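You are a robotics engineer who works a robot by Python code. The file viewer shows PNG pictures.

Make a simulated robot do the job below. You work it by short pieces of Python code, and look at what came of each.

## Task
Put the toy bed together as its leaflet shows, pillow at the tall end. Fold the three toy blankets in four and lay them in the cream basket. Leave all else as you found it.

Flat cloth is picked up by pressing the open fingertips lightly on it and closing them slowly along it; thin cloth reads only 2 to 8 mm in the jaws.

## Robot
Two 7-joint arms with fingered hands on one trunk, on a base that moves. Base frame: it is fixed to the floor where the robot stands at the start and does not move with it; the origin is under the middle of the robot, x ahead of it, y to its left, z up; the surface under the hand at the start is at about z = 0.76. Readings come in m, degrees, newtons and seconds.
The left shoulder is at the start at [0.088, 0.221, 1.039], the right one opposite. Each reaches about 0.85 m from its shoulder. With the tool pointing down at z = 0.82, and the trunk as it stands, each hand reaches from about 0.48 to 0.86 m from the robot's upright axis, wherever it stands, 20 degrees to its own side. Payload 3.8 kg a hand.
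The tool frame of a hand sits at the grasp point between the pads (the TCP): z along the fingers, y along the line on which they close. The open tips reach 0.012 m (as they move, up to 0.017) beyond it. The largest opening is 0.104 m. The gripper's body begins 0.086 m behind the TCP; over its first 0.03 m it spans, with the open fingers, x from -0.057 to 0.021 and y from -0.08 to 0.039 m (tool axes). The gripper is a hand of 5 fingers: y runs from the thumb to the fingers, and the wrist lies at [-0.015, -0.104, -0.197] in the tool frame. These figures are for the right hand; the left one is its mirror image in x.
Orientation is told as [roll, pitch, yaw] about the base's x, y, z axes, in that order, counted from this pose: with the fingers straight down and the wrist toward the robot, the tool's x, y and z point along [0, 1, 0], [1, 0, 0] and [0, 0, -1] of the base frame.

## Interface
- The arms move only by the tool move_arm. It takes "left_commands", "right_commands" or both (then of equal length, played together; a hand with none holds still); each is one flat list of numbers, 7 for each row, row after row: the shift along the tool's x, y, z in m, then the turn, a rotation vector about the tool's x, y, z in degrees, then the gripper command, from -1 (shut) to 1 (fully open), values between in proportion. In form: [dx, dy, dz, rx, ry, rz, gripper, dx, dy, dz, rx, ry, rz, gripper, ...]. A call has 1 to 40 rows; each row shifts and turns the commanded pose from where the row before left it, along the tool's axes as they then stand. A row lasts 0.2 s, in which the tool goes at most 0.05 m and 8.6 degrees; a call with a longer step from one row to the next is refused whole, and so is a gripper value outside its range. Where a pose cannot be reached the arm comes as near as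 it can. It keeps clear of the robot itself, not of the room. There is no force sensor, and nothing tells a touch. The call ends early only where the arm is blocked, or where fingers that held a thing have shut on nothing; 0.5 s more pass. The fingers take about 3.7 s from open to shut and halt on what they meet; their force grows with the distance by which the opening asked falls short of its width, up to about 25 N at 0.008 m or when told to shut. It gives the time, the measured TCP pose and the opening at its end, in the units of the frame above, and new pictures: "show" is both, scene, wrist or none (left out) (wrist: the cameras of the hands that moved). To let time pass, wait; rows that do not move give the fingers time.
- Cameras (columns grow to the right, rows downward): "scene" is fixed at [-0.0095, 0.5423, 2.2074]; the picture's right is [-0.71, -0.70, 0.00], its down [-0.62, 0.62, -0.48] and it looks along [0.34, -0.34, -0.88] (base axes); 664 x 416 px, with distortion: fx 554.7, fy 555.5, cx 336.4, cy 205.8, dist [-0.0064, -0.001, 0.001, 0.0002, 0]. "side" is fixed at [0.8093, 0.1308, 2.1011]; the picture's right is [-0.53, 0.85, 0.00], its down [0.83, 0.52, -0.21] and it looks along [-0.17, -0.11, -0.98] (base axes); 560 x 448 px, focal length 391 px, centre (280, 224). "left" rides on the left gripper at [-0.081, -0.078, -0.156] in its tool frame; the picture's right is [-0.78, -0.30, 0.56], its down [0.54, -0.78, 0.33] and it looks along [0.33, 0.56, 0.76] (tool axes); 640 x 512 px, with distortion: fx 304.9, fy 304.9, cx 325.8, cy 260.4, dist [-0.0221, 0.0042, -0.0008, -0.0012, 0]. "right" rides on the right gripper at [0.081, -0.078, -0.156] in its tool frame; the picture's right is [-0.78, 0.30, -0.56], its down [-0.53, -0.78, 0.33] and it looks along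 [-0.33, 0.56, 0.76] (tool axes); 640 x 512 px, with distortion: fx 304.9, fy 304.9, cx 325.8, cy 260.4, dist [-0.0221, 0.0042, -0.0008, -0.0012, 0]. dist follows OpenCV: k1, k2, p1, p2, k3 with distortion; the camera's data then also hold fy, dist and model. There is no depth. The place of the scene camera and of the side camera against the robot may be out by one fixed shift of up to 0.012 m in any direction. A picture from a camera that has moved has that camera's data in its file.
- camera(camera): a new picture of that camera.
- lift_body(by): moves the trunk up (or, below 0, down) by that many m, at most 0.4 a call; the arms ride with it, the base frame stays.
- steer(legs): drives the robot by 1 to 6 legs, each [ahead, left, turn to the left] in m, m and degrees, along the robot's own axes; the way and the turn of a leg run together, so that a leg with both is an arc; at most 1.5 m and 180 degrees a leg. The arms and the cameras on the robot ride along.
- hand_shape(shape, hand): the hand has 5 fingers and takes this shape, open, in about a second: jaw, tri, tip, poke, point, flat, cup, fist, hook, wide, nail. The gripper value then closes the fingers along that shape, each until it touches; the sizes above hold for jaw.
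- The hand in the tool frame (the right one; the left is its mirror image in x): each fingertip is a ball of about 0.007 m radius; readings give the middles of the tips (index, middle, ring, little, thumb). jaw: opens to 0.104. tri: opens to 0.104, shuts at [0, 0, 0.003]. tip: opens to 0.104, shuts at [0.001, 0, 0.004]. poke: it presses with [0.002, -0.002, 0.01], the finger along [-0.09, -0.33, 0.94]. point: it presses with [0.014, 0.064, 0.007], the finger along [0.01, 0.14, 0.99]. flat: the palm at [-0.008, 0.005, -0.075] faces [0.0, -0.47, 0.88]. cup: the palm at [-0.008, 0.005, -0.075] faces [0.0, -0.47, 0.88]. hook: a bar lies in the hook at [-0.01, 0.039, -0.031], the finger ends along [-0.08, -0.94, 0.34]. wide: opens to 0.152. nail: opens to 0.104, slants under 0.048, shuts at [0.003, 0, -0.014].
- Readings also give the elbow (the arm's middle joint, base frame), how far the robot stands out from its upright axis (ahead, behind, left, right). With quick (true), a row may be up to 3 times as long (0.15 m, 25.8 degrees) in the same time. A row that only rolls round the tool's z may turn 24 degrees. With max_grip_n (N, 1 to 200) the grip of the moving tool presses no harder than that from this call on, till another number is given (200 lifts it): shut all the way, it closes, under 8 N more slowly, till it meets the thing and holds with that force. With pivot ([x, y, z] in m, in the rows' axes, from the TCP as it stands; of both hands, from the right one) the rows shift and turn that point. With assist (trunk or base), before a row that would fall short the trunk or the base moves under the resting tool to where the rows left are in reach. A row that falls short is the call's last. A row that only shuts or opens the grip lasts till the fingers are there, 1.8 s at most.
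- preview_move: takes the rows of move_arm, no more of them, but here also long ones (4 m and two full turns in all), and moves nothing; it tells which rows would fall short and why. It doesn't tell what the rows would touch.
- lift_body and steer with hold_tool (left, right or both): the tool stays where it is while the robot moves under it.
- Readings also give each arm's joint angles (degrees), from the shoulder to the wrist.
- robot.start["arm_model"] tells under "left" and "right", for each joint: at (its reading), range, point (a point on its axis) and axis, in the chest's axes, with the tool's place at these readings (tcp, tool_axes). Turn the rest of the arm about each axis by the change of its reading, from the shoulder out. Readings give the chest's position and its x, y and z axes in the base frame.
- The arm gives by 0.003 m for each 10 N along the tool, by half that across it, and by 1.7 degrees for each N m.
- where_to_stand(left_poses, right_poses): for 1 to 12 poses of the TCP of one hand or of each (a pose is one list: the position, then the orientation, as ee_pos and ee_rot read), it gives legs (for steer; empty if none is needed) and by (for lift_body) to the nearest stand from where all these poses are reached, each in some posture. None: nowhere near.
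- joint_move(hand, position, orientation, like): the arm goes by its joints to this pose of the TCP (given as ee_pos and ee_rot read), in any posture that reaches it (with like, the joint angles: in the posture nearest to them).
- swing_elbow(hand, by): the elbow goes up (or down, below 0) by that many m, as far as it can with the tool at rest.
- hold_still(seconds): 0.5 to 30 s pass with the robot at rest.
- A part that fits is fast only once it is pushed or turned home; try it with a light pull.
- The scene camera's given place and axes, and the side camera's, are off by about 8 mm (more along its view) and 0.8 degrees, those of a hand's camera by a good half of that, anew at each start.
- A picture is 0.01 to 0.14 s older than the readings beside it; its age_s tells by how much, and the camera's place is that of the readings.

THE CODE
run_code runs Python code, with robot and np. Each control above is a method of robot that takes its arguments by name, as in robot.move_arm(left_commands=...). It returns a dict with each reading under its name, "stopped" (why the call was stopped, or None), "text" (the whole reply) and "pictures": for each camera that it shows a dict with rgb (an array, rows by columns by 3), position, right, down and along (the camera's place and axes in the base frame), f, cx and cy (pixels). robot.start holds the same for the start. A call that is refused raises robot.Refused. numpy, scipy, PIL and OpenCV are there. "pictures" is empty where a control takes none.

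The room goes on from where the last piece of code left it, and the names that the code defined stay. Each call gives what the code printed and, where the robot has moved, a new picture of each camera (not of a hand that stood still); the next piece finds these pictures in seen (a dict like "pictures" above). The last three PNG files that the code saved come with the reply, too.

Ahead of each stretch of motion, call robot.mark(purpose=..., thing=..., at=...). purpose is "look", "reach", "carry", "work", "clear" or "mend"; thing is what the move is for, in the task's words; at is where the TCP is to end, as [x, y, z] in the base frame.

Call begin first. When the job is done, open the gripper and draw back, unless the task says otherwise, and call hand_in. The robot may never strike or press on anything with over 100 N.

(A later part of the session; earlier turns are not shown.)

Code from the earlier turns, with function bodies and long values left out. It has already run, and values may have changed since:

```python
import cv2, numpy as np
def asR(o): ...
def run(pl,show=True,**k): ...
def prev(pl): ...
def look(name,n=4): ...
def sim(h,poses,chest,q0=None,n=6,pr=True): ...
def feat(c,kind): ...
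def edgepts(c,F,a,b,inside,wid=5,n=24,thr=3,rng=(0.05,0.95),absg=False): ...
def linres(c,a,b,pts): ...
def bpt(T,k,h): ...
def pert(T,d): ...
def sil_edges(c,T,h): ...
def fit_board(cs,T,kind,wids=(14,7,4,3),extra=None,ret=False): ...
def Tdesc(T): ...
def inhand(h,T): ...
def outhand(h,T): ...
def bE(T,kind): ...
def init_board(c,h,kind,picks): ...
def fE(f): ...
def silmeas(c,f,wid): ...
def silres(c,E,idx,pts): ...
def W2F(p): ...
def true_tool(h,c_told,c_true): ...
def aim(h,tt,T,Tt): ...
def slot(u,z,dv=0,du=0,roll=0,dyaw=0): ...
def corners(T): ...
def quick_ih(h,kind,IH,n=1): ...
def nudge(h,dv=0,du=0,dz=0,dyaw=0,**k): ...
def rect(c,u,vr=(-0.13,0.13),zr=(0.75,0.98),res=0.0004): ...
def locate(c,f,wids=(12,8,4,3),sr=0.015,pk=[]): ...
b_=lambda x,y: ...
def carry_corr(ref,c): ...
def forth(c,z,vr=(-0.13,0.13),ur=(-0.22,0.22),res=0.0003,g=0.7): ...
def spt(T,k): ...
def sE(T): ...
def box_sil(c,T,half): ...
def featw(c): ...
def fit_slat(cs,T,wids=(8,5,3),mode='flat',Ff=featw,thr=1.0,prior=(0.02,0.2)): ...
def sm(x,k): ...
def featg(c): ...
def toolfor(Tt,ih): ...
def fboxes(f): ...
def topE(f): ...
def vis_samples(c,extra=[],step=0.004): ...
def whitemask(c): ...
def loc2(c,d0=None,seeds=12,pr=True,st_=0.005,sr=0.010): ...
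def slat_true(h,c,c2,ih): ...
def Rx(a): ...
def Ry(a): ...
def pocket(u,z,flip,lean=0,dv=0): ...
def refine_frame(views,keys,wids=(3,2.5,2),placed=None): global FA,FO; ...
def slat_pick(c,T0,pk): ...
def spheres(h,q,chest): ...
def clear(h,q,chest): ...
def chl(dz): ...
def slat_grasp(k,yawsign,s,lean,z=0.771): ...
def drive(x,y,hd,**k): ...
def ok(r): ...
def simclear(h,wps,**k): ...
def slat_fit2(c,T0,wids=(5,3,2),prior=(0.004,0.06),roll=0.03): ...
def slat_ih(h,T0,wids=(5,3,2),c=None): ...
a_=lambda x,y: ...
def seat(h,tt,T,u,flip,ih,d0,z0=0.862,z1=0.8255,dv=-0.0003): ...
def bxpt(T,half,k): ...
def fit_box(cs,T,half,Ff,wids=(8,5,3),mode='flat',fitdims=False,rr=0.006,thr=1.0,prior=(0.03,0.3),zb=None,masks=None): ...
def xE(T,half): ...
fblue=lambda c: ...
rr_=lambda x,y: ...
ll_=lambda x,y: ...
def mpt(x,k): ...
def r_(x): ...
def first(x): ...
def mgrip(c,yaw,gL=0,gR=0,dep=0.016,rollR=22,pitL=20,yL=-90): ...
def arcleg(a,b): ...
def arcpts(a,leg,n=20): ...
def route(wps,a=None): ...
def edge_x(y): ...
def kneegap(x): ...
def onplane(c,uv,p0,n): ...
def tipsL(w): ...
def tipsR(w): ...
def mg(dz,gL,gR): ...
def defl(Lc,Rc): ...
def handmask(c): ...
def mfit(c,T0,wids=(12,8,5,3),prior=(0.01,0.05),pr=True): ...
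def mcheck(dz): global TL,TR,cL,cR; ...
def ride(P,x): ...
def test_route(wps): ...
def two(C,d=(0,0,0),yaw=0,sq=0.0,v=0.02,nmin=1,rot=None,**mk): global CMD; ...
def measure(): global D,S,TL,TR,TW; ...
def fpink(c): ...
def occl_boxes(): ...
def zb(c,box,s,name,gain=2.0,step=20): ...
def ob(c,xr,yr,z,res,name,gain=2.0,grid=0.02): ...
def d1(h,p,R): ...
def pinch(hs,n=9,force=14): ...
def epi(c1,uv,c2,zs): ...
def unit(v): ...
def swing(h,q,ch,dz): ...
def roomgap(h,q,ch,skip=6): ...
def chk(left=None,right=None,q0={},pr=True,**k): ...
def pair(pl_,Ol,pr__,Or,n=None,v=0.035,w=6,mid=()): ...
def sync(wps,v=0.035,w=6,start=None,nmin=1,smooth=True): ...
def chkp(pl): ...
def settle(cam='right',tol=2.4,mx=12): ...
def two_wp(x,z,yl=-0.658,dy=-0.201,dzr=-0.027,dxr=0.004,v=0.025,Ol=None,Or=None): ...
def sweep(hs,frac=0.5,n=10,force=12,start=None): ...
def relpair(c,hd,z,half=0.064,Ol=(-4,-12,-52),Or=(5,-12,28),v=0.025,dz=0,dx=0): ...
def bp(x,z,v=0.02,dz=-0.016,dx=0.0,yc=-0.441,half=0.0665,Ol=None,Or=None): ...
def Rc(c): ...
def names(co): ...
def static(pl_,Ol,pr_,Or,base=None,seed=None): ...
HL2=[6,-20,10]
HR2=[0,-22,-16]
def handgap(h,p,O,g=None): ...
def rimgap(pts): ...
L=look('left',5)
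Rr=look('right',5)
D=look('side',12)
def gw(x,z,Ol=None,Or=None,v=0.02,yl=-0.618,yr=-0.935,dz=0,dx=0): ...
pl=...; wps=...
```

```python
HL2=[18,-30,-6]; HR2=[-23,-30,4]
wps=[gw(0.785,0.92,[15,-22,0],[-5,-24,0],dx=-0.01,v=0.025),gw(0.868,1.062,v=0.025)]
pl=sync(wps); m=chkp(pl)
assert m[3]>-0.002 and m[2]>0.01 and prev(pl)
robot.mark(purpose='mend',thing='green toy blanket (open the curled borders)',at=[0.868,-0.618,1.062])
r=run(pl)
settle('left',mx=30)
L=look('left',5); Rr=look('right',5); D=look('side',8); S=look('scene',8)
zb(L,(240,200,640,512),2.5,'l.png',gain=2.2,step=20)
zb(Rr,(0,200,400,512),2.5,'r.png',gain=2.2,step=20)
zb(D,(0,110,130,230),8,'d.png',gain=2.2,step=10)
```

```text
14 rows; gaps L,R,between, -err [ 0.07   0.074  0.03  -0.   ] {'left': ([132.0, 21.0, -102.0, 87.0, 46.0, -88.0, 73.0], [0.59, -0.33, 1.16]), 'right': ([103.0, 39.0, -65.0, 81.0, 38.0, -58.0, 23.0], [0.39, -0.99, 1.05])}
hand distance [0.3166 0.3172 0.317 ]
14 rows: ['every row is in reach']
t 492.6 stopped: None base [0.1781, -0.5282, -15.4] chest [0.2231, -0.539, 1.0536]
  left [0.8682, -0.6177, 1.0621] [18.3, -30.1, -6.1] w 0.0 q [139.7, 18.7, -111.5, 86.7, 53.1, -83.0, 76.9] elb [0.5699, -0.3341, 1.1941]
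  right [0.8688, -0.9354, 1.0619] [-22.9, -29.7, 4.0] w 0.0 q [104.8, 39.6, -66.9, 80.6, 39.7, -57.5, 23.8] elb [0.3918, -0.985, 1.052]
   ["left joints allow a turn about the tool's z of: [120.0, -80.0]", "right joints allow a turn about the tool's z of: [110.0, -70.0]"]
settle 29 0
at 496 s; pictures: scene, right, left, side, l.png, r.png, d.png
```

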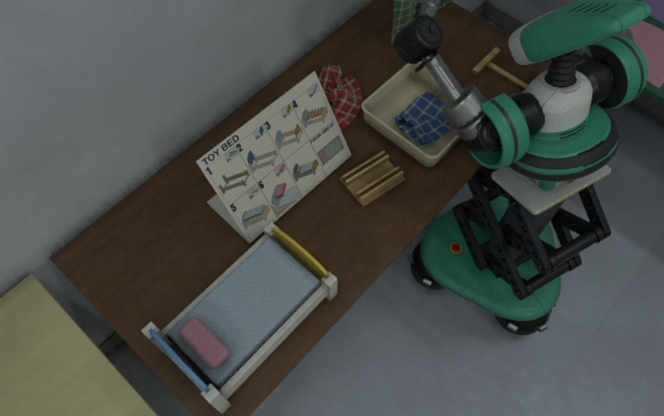

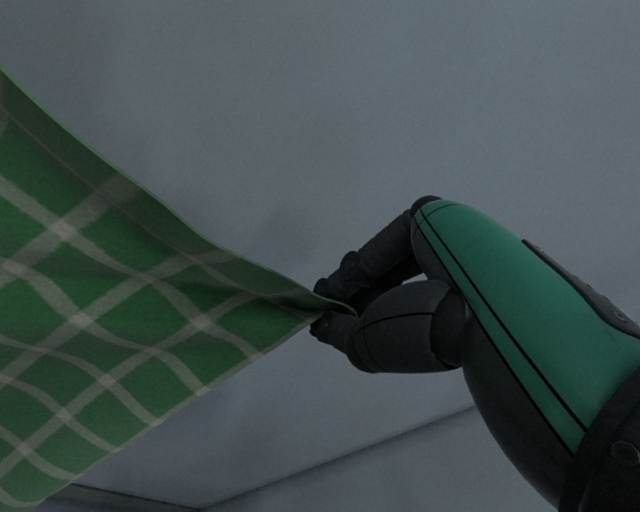

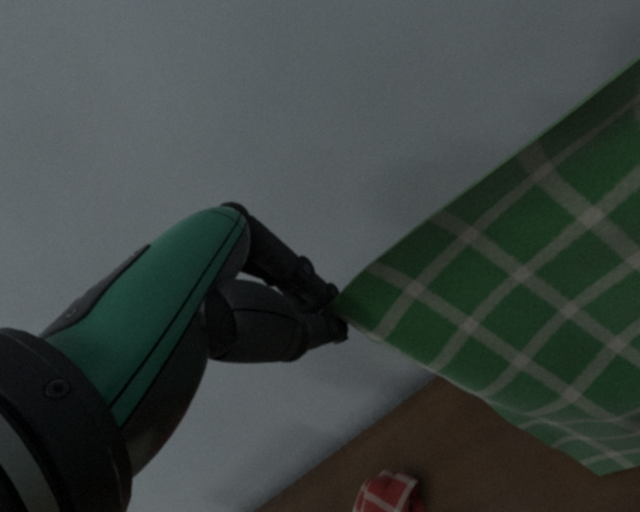

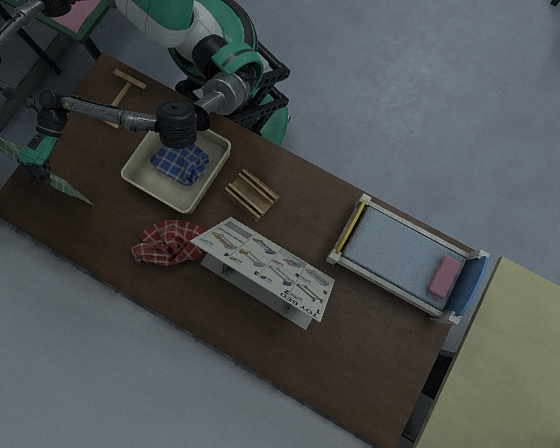

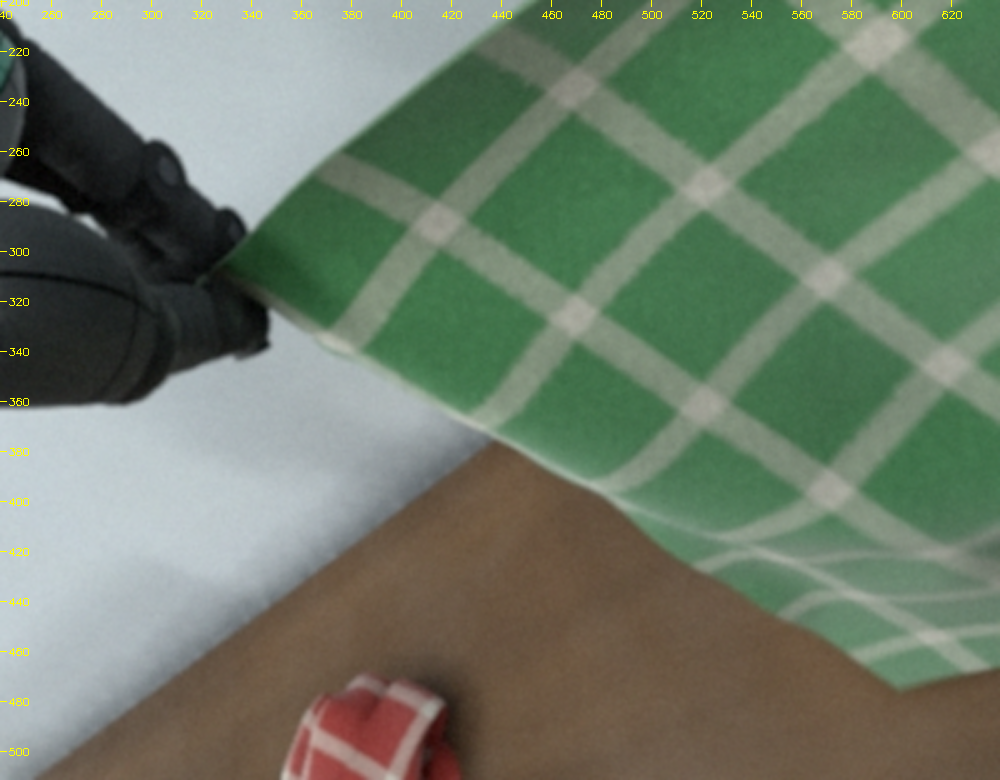

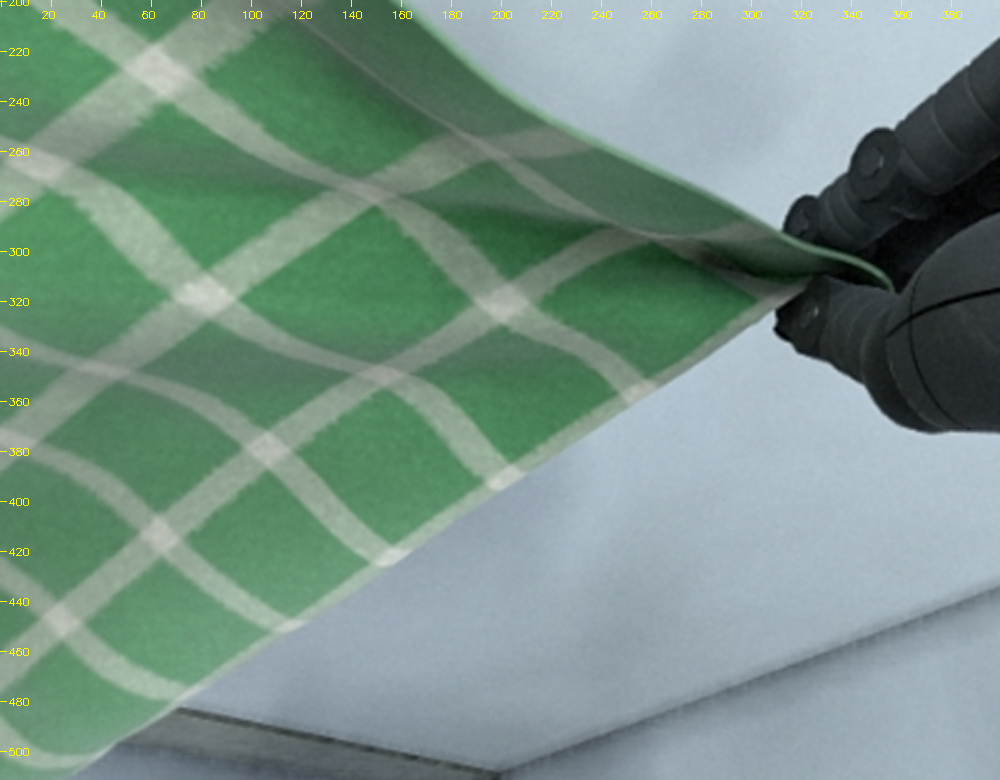

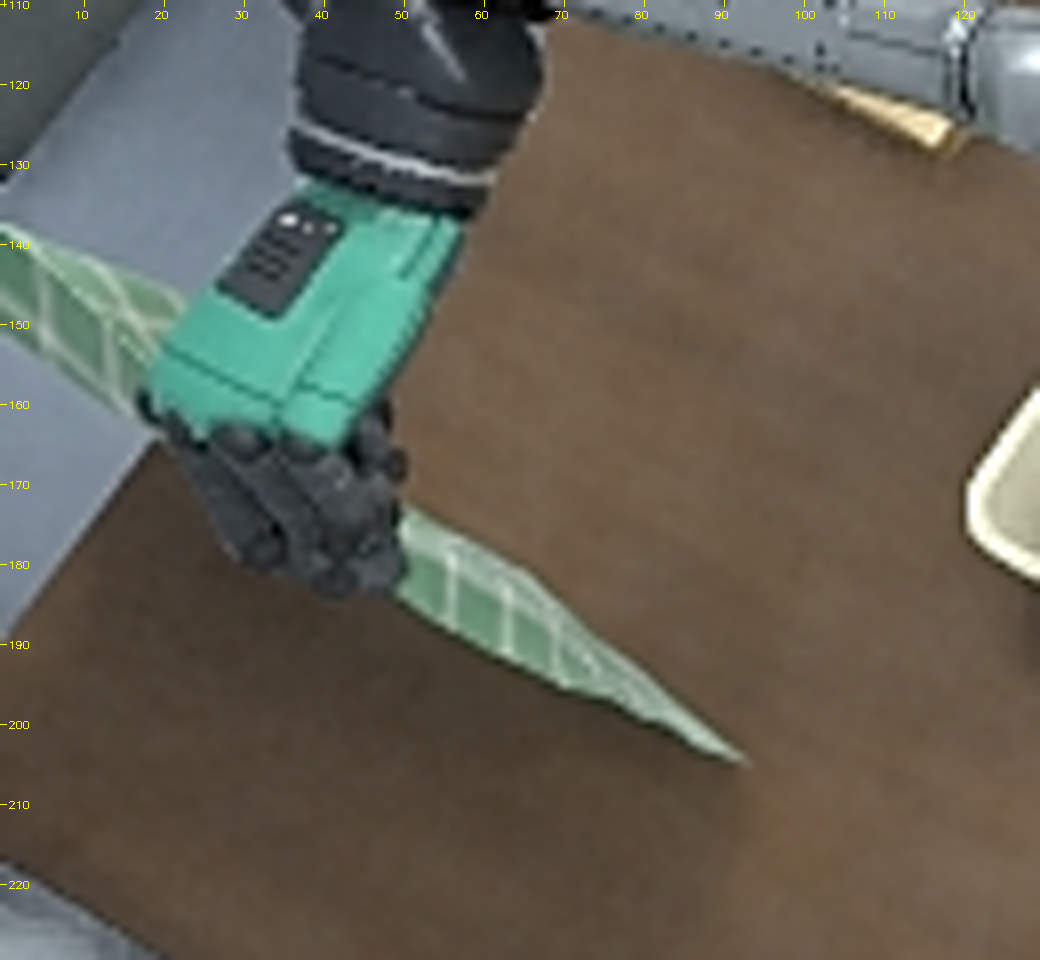

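```python
yl_,yr_=-0.614,-0.935
wps=[gw(0.862,1.037,v=0.015,yl=yl_),gw(0.81,0.998,yl=yl_),gw(0.688,0.878,[18,-20,-8],[-20,-22,6],yl=yl_)]
pl=sync(wps); m=chkp(pl); print(min(rimgap(handgap('left',a[0],a[1])) for a in pl['left']).round(3))
assert m[3]>-0.002 and m[2]>0.01 and prev(pl)
robot.mark(purpose='work',thing='green toy blanket (lay the lower half down)',at=[0.688,yl_,0.878])
r=run(pl)
L=look('left',5); Rr=look('right',5); D=look('side',12)
zb(L,(200,100,640,460),2.5,'l.png',gain=2.2,step=20)
zb(Rr,(0,100,440,460),2.5,'r.png',gain=2.2,step=20)
ob(D,(0.64,1.0),(-1.04,-0.54),0.762,0.00045,'d.png',gain=2,grid=0.02)
```

```text
15 rows; gaps L,R,between, -err [ 0.127  0.134  0.031 -0.   ] {'left': ([130.0, 18.0, -113.0, 120.0, 53.0, -99.0, 105.0], [0.59, -0.34, 1.15]), 'right': ([82.0, 75.0, -70.0, 124.0, 31.0, -52.0, 42.0], [0.22, -1.05, 1.01])}
hand distance [0.3177 0.321  0.321 ]
0.073
15 rows: ['every row is in reach']
t 503.3 stopped: None base [0.1782, -0.5282, -15.4] chest [0.2237, -0.5391, 1.0519]
  left [0.6869, -0.615, 0.8781] [17.7, -19.8, -7.9] w 0.0 q [131.8, 17.6, -114.4, 120.1, 54.9, -98.1, 106.4] elb [0.589, -0.345, 1.1571]
  right [0.6888, -0.9343, 0.8773] [-19.7, -21.9, 6.1] w 0.0 q [82.3, 74.9, -69.6, 124.2, 32.2, -52.0, 42.0] elb [0.2241, -1.0531, 1.0102]
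   ["left joints allow a turn about the tool's z of: [250.0, -80.0]", "right joints allow a turn about the tool's z of: [80.0, -210.0]"]
at 504 s; pictures: scene, right, left, side, l.png, r.png, d.png
```

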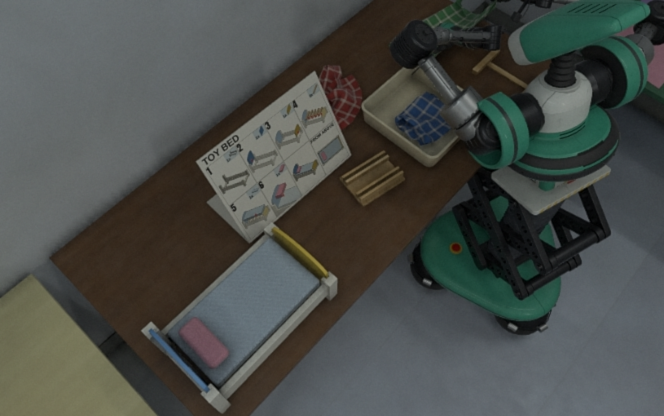

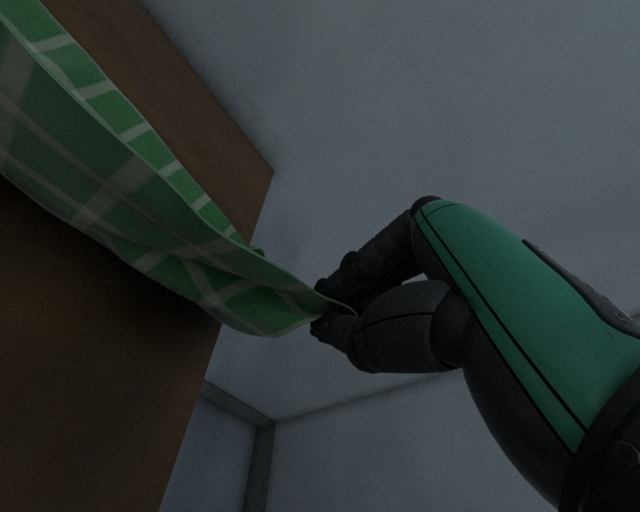

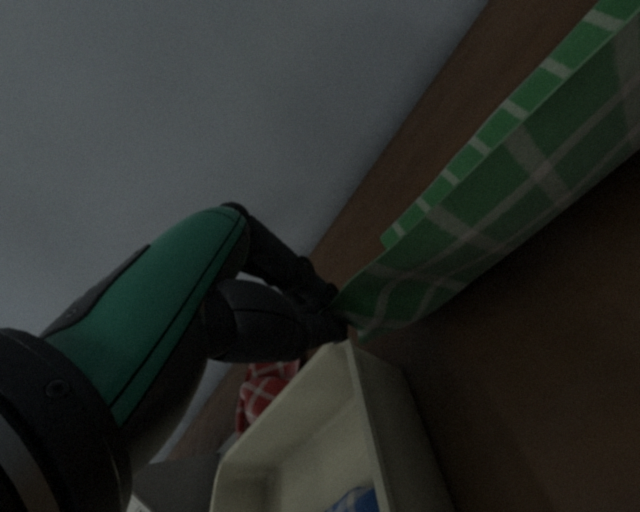

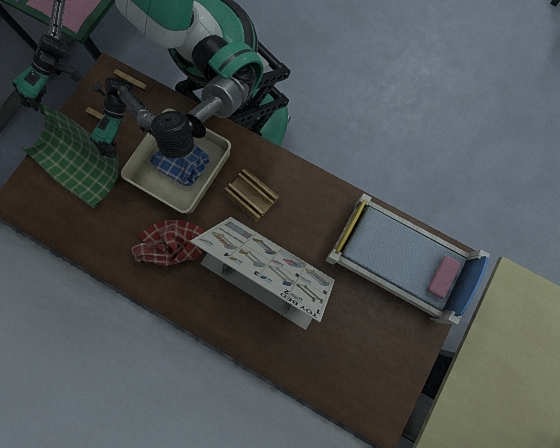

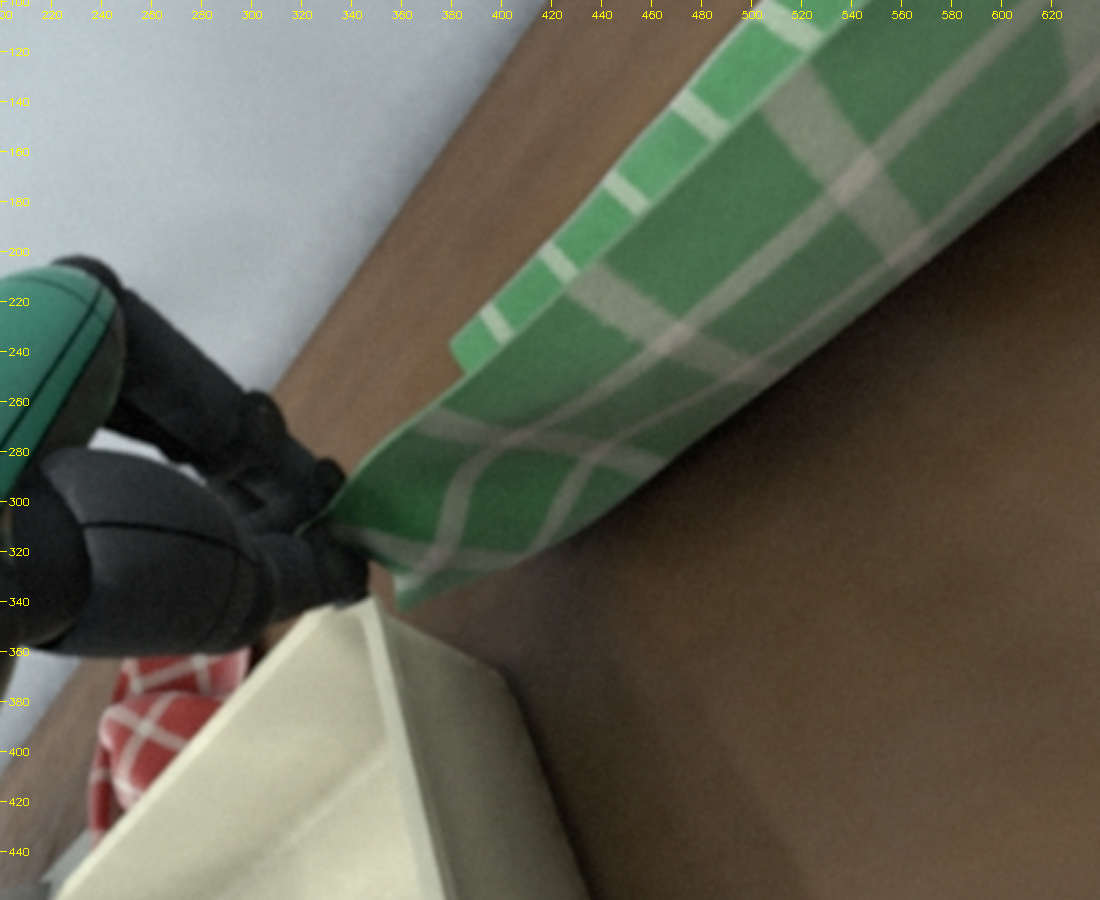

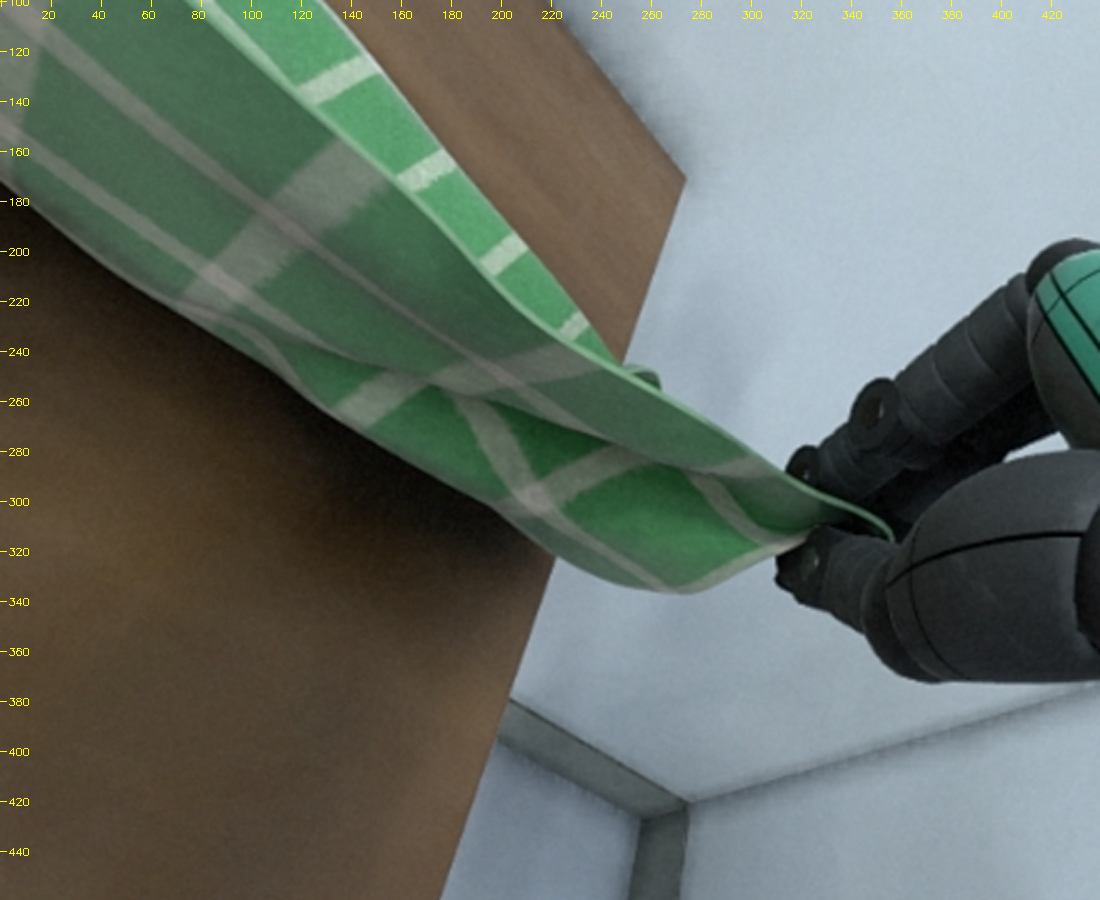

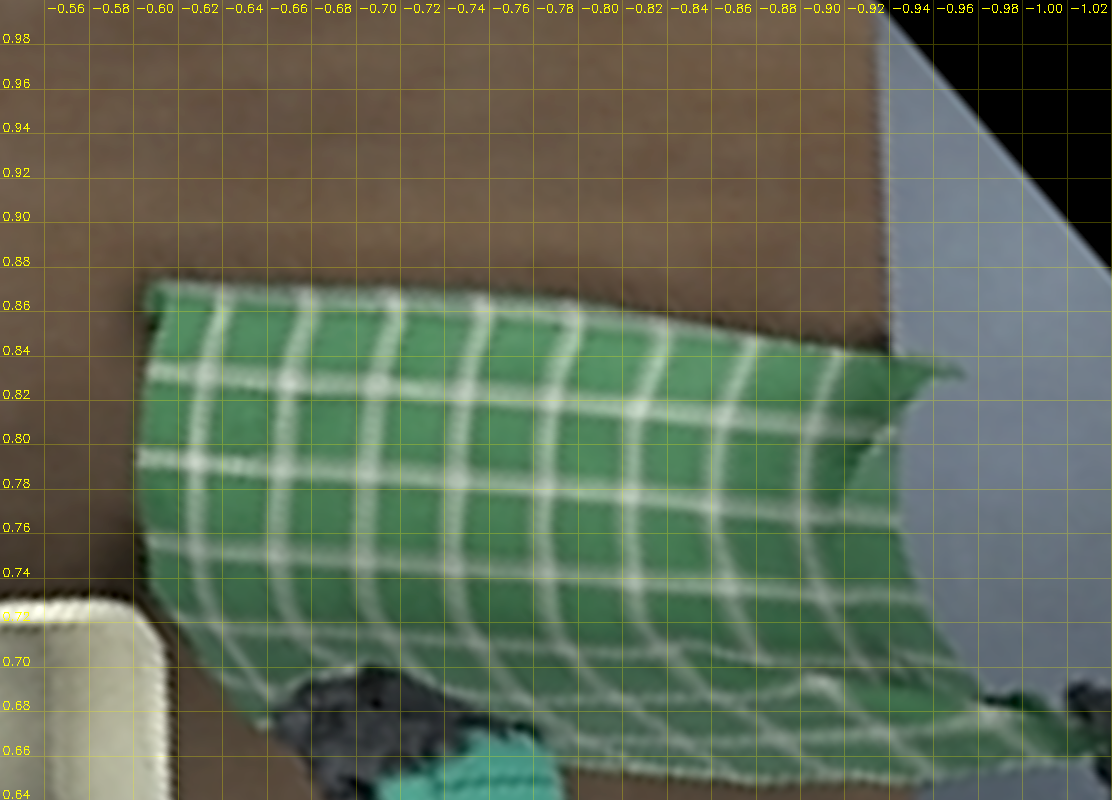

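```python
for Ol,Or in(([14,-20,-15],[-45,-22,10]),([10,-20,-20],[-50,-25,20]),([16,-20,-25],[-45,-30,25]),([16,-20,-25],[-55,-30,25])):
    wps=[gw(0.635,0.872,Ol,Or,yl=-0.628,yr=-0.948,v=0.012)]
    pl=sync(wps); print(Ol,Or); m=chkp(pl); print(min(rimgap(handgap('left',a[0],a[1])) for a in pl['left']).round(3),(pl['right'][-1][0]+pl['right'][-1][1]@[.081,-.078,-.156]).round(3))
```

```text
[14, -20, -15] [-45, -22, 10]
6 rows; gaps L,R,between, -err [ 0.121  0.067  0.046 -0.   ] {'left': ([133.0, 17.0, -113.0, 130.0, 53.0, -96.0, 112.0], [0.59, -0.35, 1.16]), 'right': ([76.0, 78.0, -74.0, 137.0, 3.0, -70.0, 45.0], [0.21, -1.05, 1.0])}
hand distance [0.3193 0.32   0.32  ]
0.071 [ 0.515 -0.799  0.892]
[10, -20, -20] [-50, -25, 20]
6 rows; gaps L,R,between, -err [ 0.12   0.049  0.047 -0.   ] {'left': ([130.0, 25.0, -112.0, 134.0, 45.0, -92.0, 108.0], [0.59, -0.31, 1.14]), 'right': ([72.0, 84.0, -75.0, 139.0, -8.0, -58.0, 48.0], [0.18, -1.05, 1.01])}
hand distance [0.3193 0.32   0.32  ]
0.069 [ 0.495 -0.816  0.874]
[16, -20, -25] [-45, -30, 25]
6 rows; gaps L,R,between, -err [ 0.118  0.054  0.047 -0.   ] {'left': ([131.0, 23.0, -113.0, 134.0, 45.0, -92.0, 103.0], [0.59, -0.32, 1.15]), 'right': ([70.0, 91.0, -74.0, 137.0, -13.0, -42.0, 60.0], [0.15, -1.05, 1.03])}
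hand distance [0.3193 0.32   0.32  ]
0.067 [ 0.479 -0.836  0.879]
[16, -20, -25] [-55, -30, 25]
7 rows; gaps L,R,between, -err [ 0.118  0.028  0.047 -0.   ] {'left': ([131.0, 23.0, -113.0, 134.0, 45.0, -93.0, 103.0], [0.59, -0.32, 1.15]), 'right': ([68.0, 86.0, -76.0, 138.0, -23.0, -55.0, 57.0], [0.17, -1.05, 1.02])}
hand distance [0.3193 0.32   0.32  ]
0.067 [ 0.49  -0.824  0.853]
at 504 s; pictures: none, as the robot has not moved
```

```python
wps=[gw(0.638,0.874,[16,-20,-18],[-48,-24,14],yl=-0.626,yr=-0.946,v=0.012)]
pl=sync(wps,w=5); m=chkp(pl)
assert m[3]>-0.002 and m[2]>0.01 and prev(pl)
robot.mark(purpose='mend',thing='green toy blanket (drag the rolled edge open)',at=[0.638,-0.626,0.874])
r=run(pl)
L=look('left',5); Rr=look('right',5); D=look('side',12); S=look('scene',10)
zb(L,(200,100,640,460),2.5,'l.png',gain=2.2,step=20)
zb(Rr,(0,100,440,460),2.5,'r.png',gain=2.2,step=20)
ob(D,(0.58,0.94),(-1.04,-0.54),0.762,0.00045,'d.png',gain=2,grid=0.02)
```

```text
7 rows; gaps L,R,between, -err [ 0.121  0.058  0.046 -0.   ] {'left': ([133.0, 18.0, -114.0, 130.0, 51.0, -96.0, 108.0], [0.59, -0.34, 1.16]), 'right': ([74.0, 79.0, -75.0, 138.0, -3.0, -66.0, 46.0], [0.2, -1.05, 1.0])}
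hand distance [0.3193 0.32   0.32  ]
7 rows: ['every row is in reach']
t 505.9 stopped: None base [0.1782, -0.5282, -15.4] chest [0.2232, -0.5391, 1.0526]
  left [0.6387, -0.6266, 0.8733] [16.2, -20.3, -18.1] w 0.0 q [132.5, 18.3, -113.6, 130.1, 50.7, -96.0, 108.4] elb [0.5872, -0.3411, 1.161]
  right [0.6379, -0.9466, 0.8738] [-47.9, -24.2, 14.2] w 0.0 q [74.2, 79.4, -74.9, 137.9, -3.0, -65.9, 46.5] elb [0.1981, -1.0538, 1.0061]
   ["left joints allow a turn about the tool's z of: [260.0, -70.0]", "right joints allow a turn about the tool's z of: [170.0, -250.0]"]
at 507 s; pictures: scene, right, left, side, l.png, r.png, d.png
```

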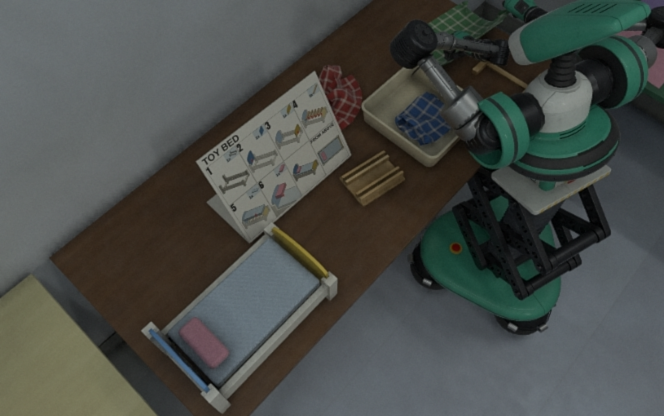

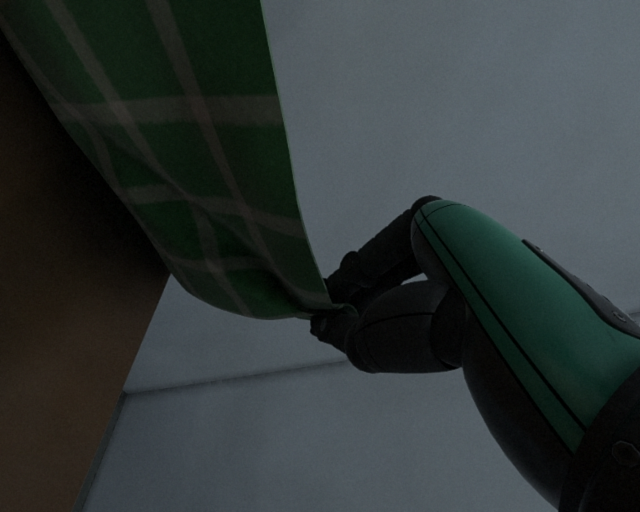

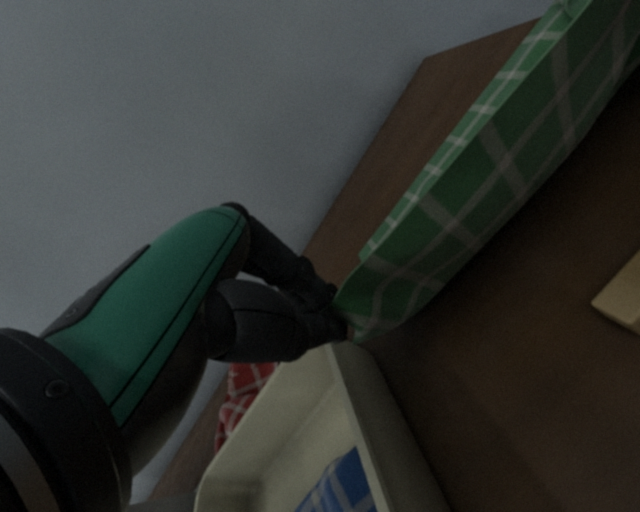

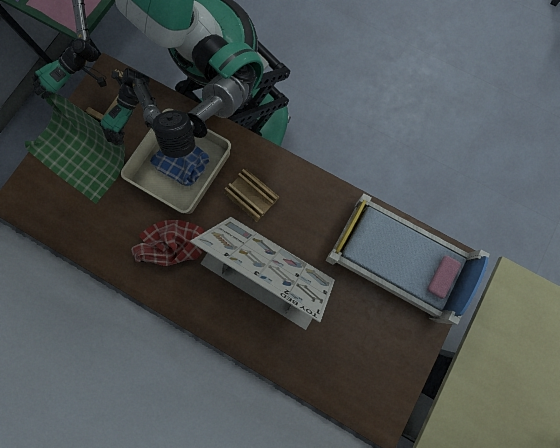

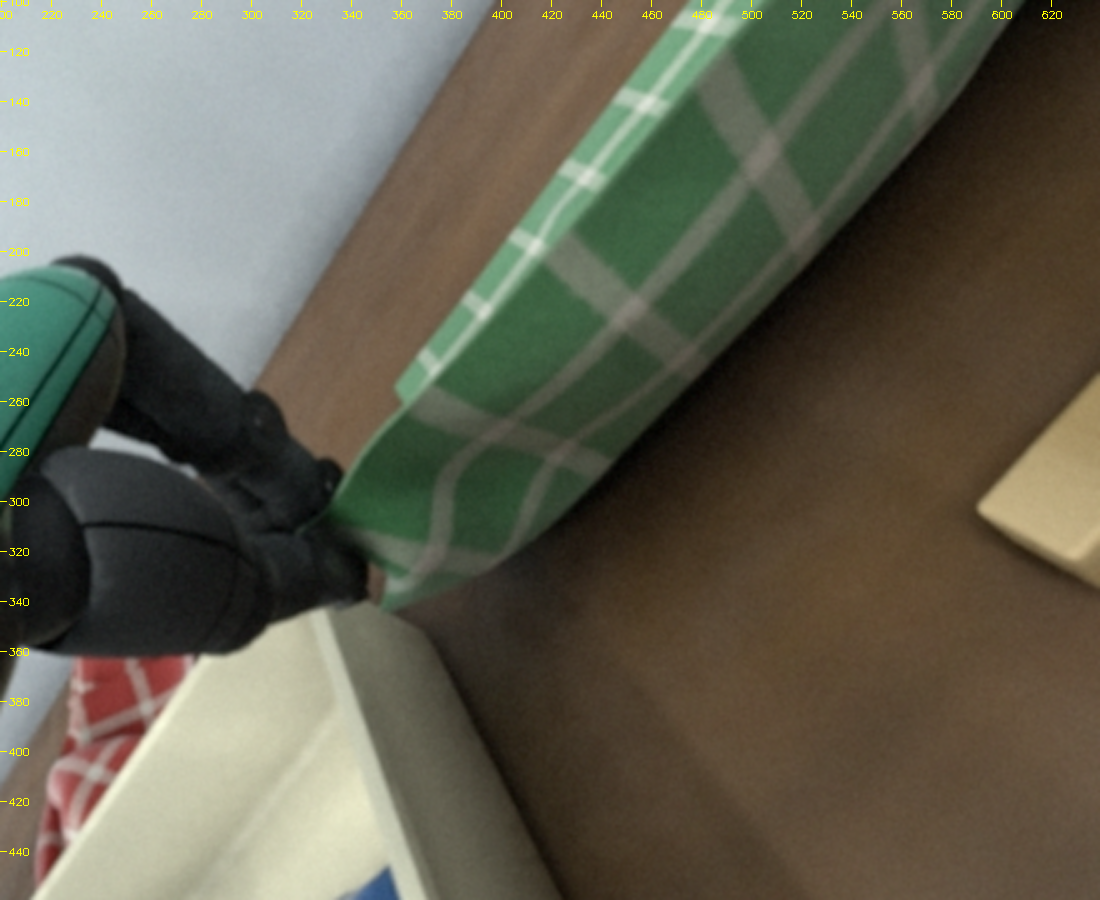

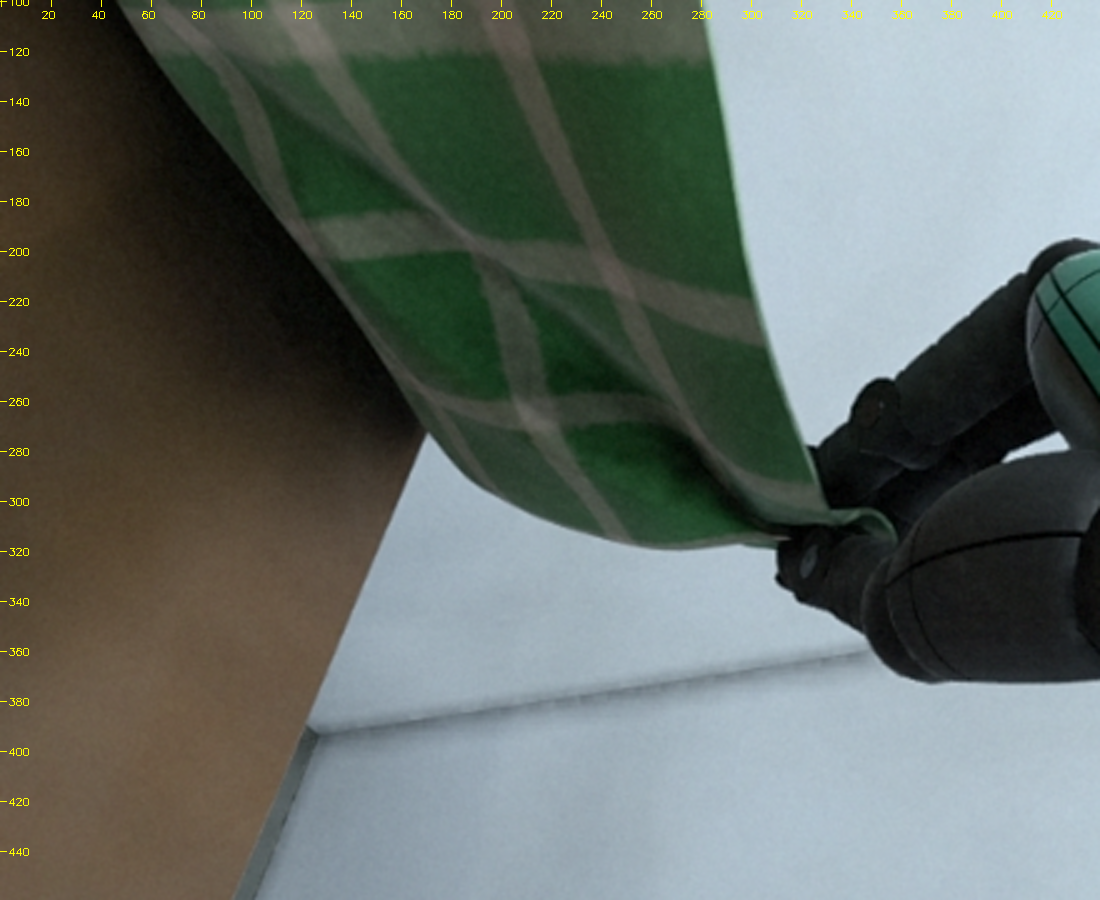

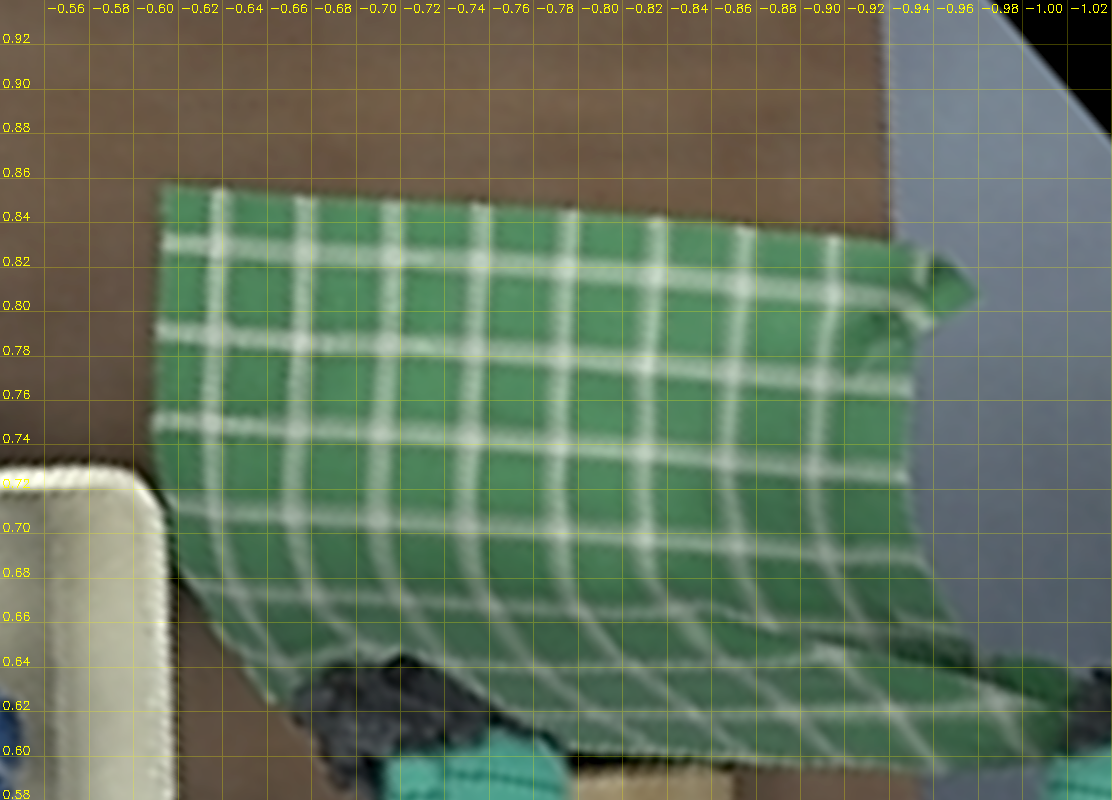

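```python
Ol_,Or_=[16,-22,-20],[-50,-26,10]
wps=[gw(0.665,0.935,Ol_,Or_,yl=-0.626,yr=-0.946,dx=-0.012,v=0.025),gw(0.725,1.0,Ol_,Or_,yl=-0.626,yr=-0.946,dx=-0.024,v=0.025)]
pl=sync(wps,w=5); m=chkp(pl)
assert m[3]>-0.002 and m[2]>0.01 and prev(pl)
robot.mark(purpose='mend',thing='green toy blanket (open the folded-in border)',at=[0.725,-0.626,1.0])
r=run(pl); settle('right')
L=look('left',5); Rr=look('right',5); D=look('side',12); S=look('scene',10)
zb(Rr,(0,100,440,512),2.3,'r.png',gain=2.2,step=20)
zb(D,(0,80,130,215),8,'d.png',gain=2.2,step=10)
```

```text
8 rows; gaps L,R,between, -err [ 0.12   0.057  0.077 -0.   ] {'left': ([136.0, 30.0, -101.0, 118.0, 55.0, -89.0, 81.0], [0.58, -0.28, 1.17]), 'right': ([89.0, 64.0, -65.0, 127.0, 15.0, -78.0, 30.0], [0.28, -1.04, 1.01])}
hand distance [0.32   0.3209 0.3209]
8 rows: ['every row is in reach']
t 510.2 stopped: None base [0.1782, -0.5282, -15.4] chest [0.2233, -0.5389, 1.0522]
  left [0.7249, -0.6253, 1.0] [15.8, -21.7, -19.7] w 0.0 q [142.1, 29.3, -106.7, 118.2, 58.4, -85.2, 84.0] elb [0.5631, -0.2801, 1.1951]
  right [0.7004, -0.9453, 1.0009] [-50.5, -26.0, 9.8] w 0.0 q [90.5, 63.8, -66.9, 126.9, 14.4, -78.4, 30.7] elb [0.2809, -1.0432, 1.013]
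   ["left joints allow a turn about the tool's z of: [220.0, -110.0]", "right joints allow a turn about the tool's z of: [160.0, -220.0]"]
settle 6 0
at 511 s; pictures: scene, right, left, side, r.png, d.png
```

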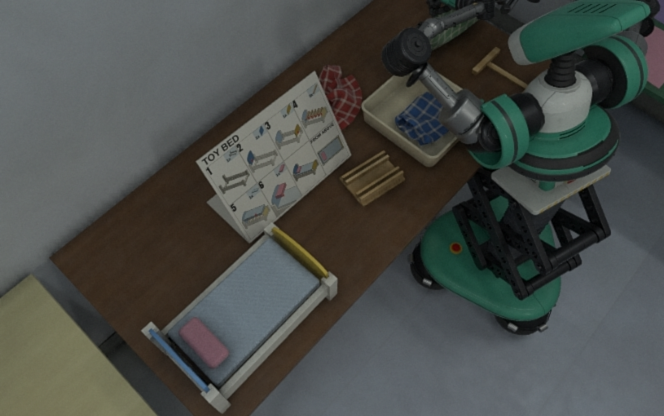

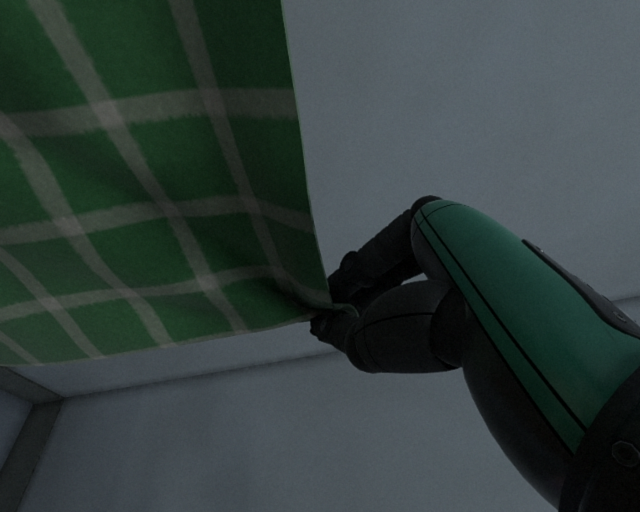

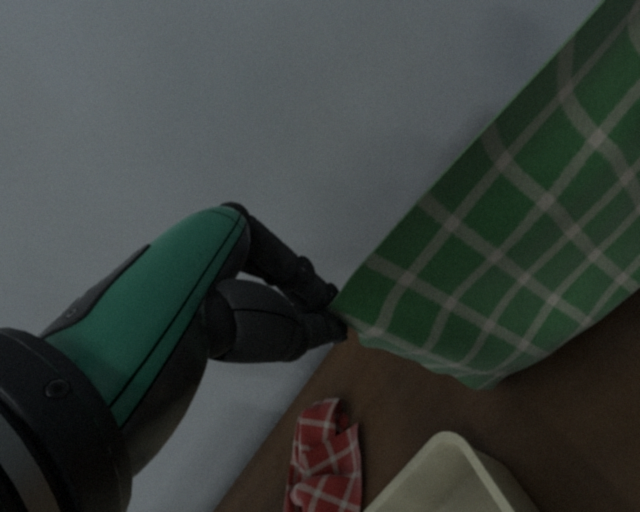

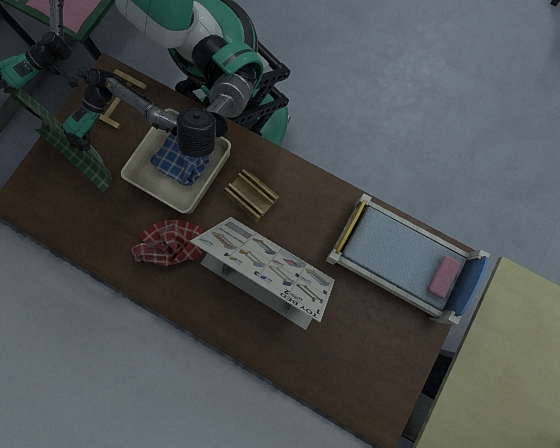

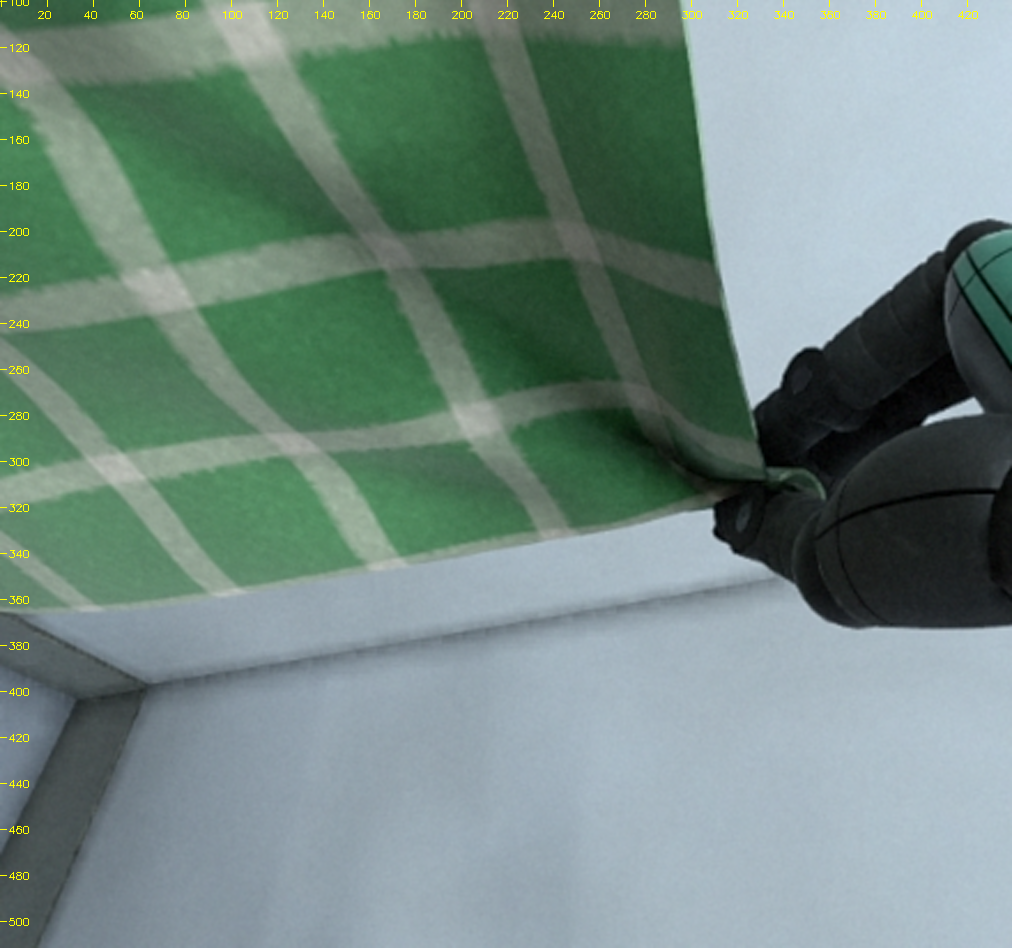

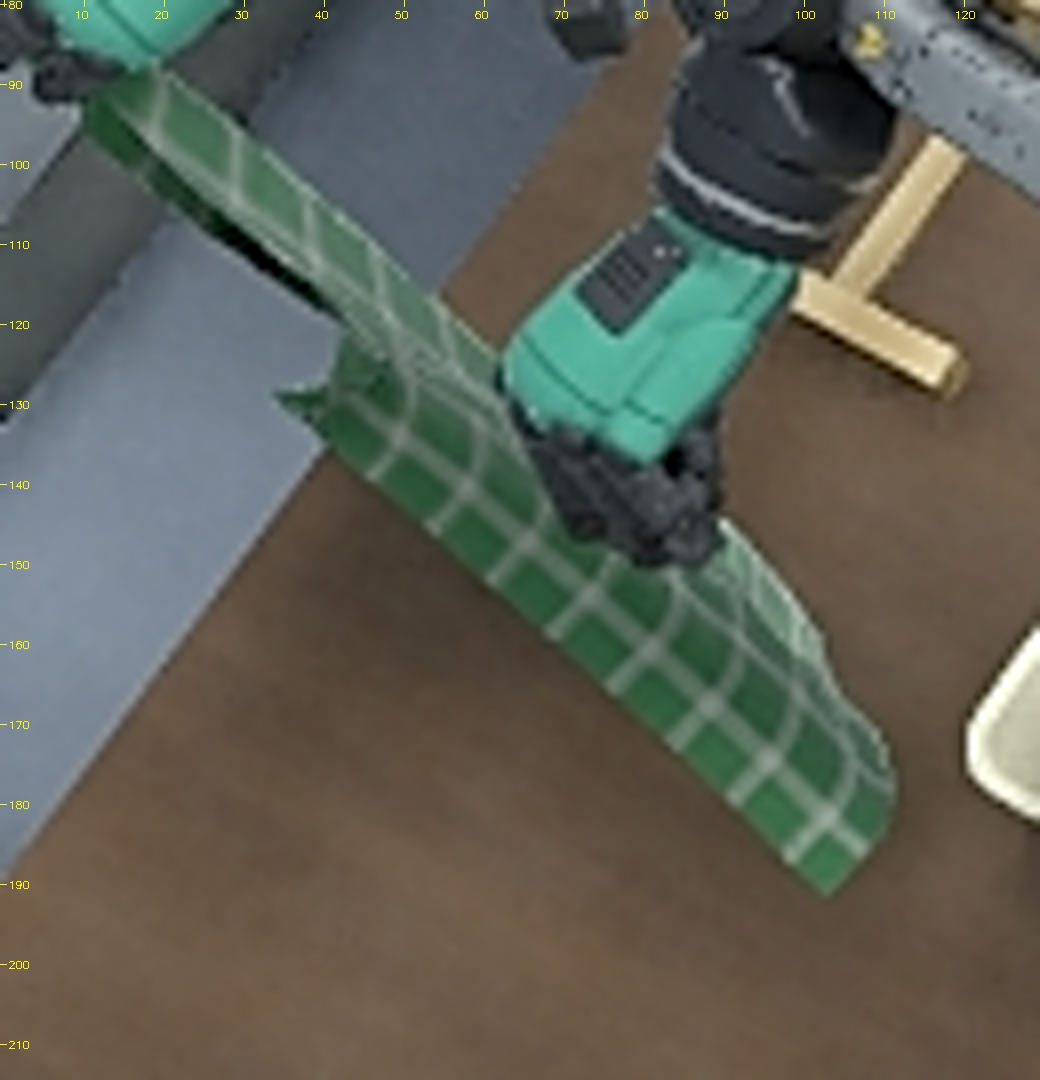

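```python
Ol_,Or_=[14,-22,-12],[-8,-20,-30]
wps=[gw(0.78,1.058,[15,-22,-16],[-30,-24,-10],yl=-0.62,yr=-0.938,v=0.025),gw(0.872,1.058,Ol_,Or_,yl=-0.612,yr=-0.930,v=0.025)]
pl=sync(wps,w=5); m=chkp(pl)
assert m[3]>-0.002 and m[2]>0.01 and prev(pl)
robot.mark(purpose='mend',thing='green toy blanket (open the folded-in border)',at=[0.872,-0.612,1.058])
r=run(pl); settle('right',mx=30)
L=look('left',5); Rr=look('right',5); D=look('side',12); S=look('scene',10)
zb(Rr,(0,200,440,512),2.3,'r.png',gain=2.2,step=20)
zb(L,(200,0,640,512),2,'l.png',gain=2.2,step=20)
zb(D,(0,100,130,225),8,'d.png',gain=2.2,step=10)
```

```text
11 rows; gaps L,R,between, -err [ 0.196  0.162  0.044 -0.   ] {'left': ([129.0, 26.0, -95.0, 86.0, 52.0, -82.0, 62.0], [0.59, -0.3, 1.15]), 'right': ([108.0, 22.0, -62.0, 62.0, 31.0, -81.0, 42.0], [0.45, -0.92, 1.07])}
hand distance [0.3177 0.3209 0.318 ]
11 rows: ['every row is in reach']
t 513.3 stopped: None base [0.1782, -0.5282, -15.4] chest [0.2231, -0.5391, 1.0528]
  left [0.8727, -0.6126, 1.0584] [14.1, -22.0, -12.4] w 0.0 q [137.9, 25.0, -106.5, 86.0, 59.7, -75.3, 65.8] elb [0.5739, -0.3051, 1.1829]
  right [0.8725, -0.9305, 1.0579] [-7.9, -19.9, -30.1] w 0.0 q [105.9, 20.8, -57.3, 61.3, 26.7, -82.6, 40.2] elb [0.452, -0.914, 1.06]
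   ["left joints allow a turn about the tool's z of: [110.0, -80.0]", "right joints allow a turn about the tool's z of: [50.0, -70.0]"]
settle 27 17
at 517 s; pictures: scene, right, left, side, r.png, l.png, d.png
```

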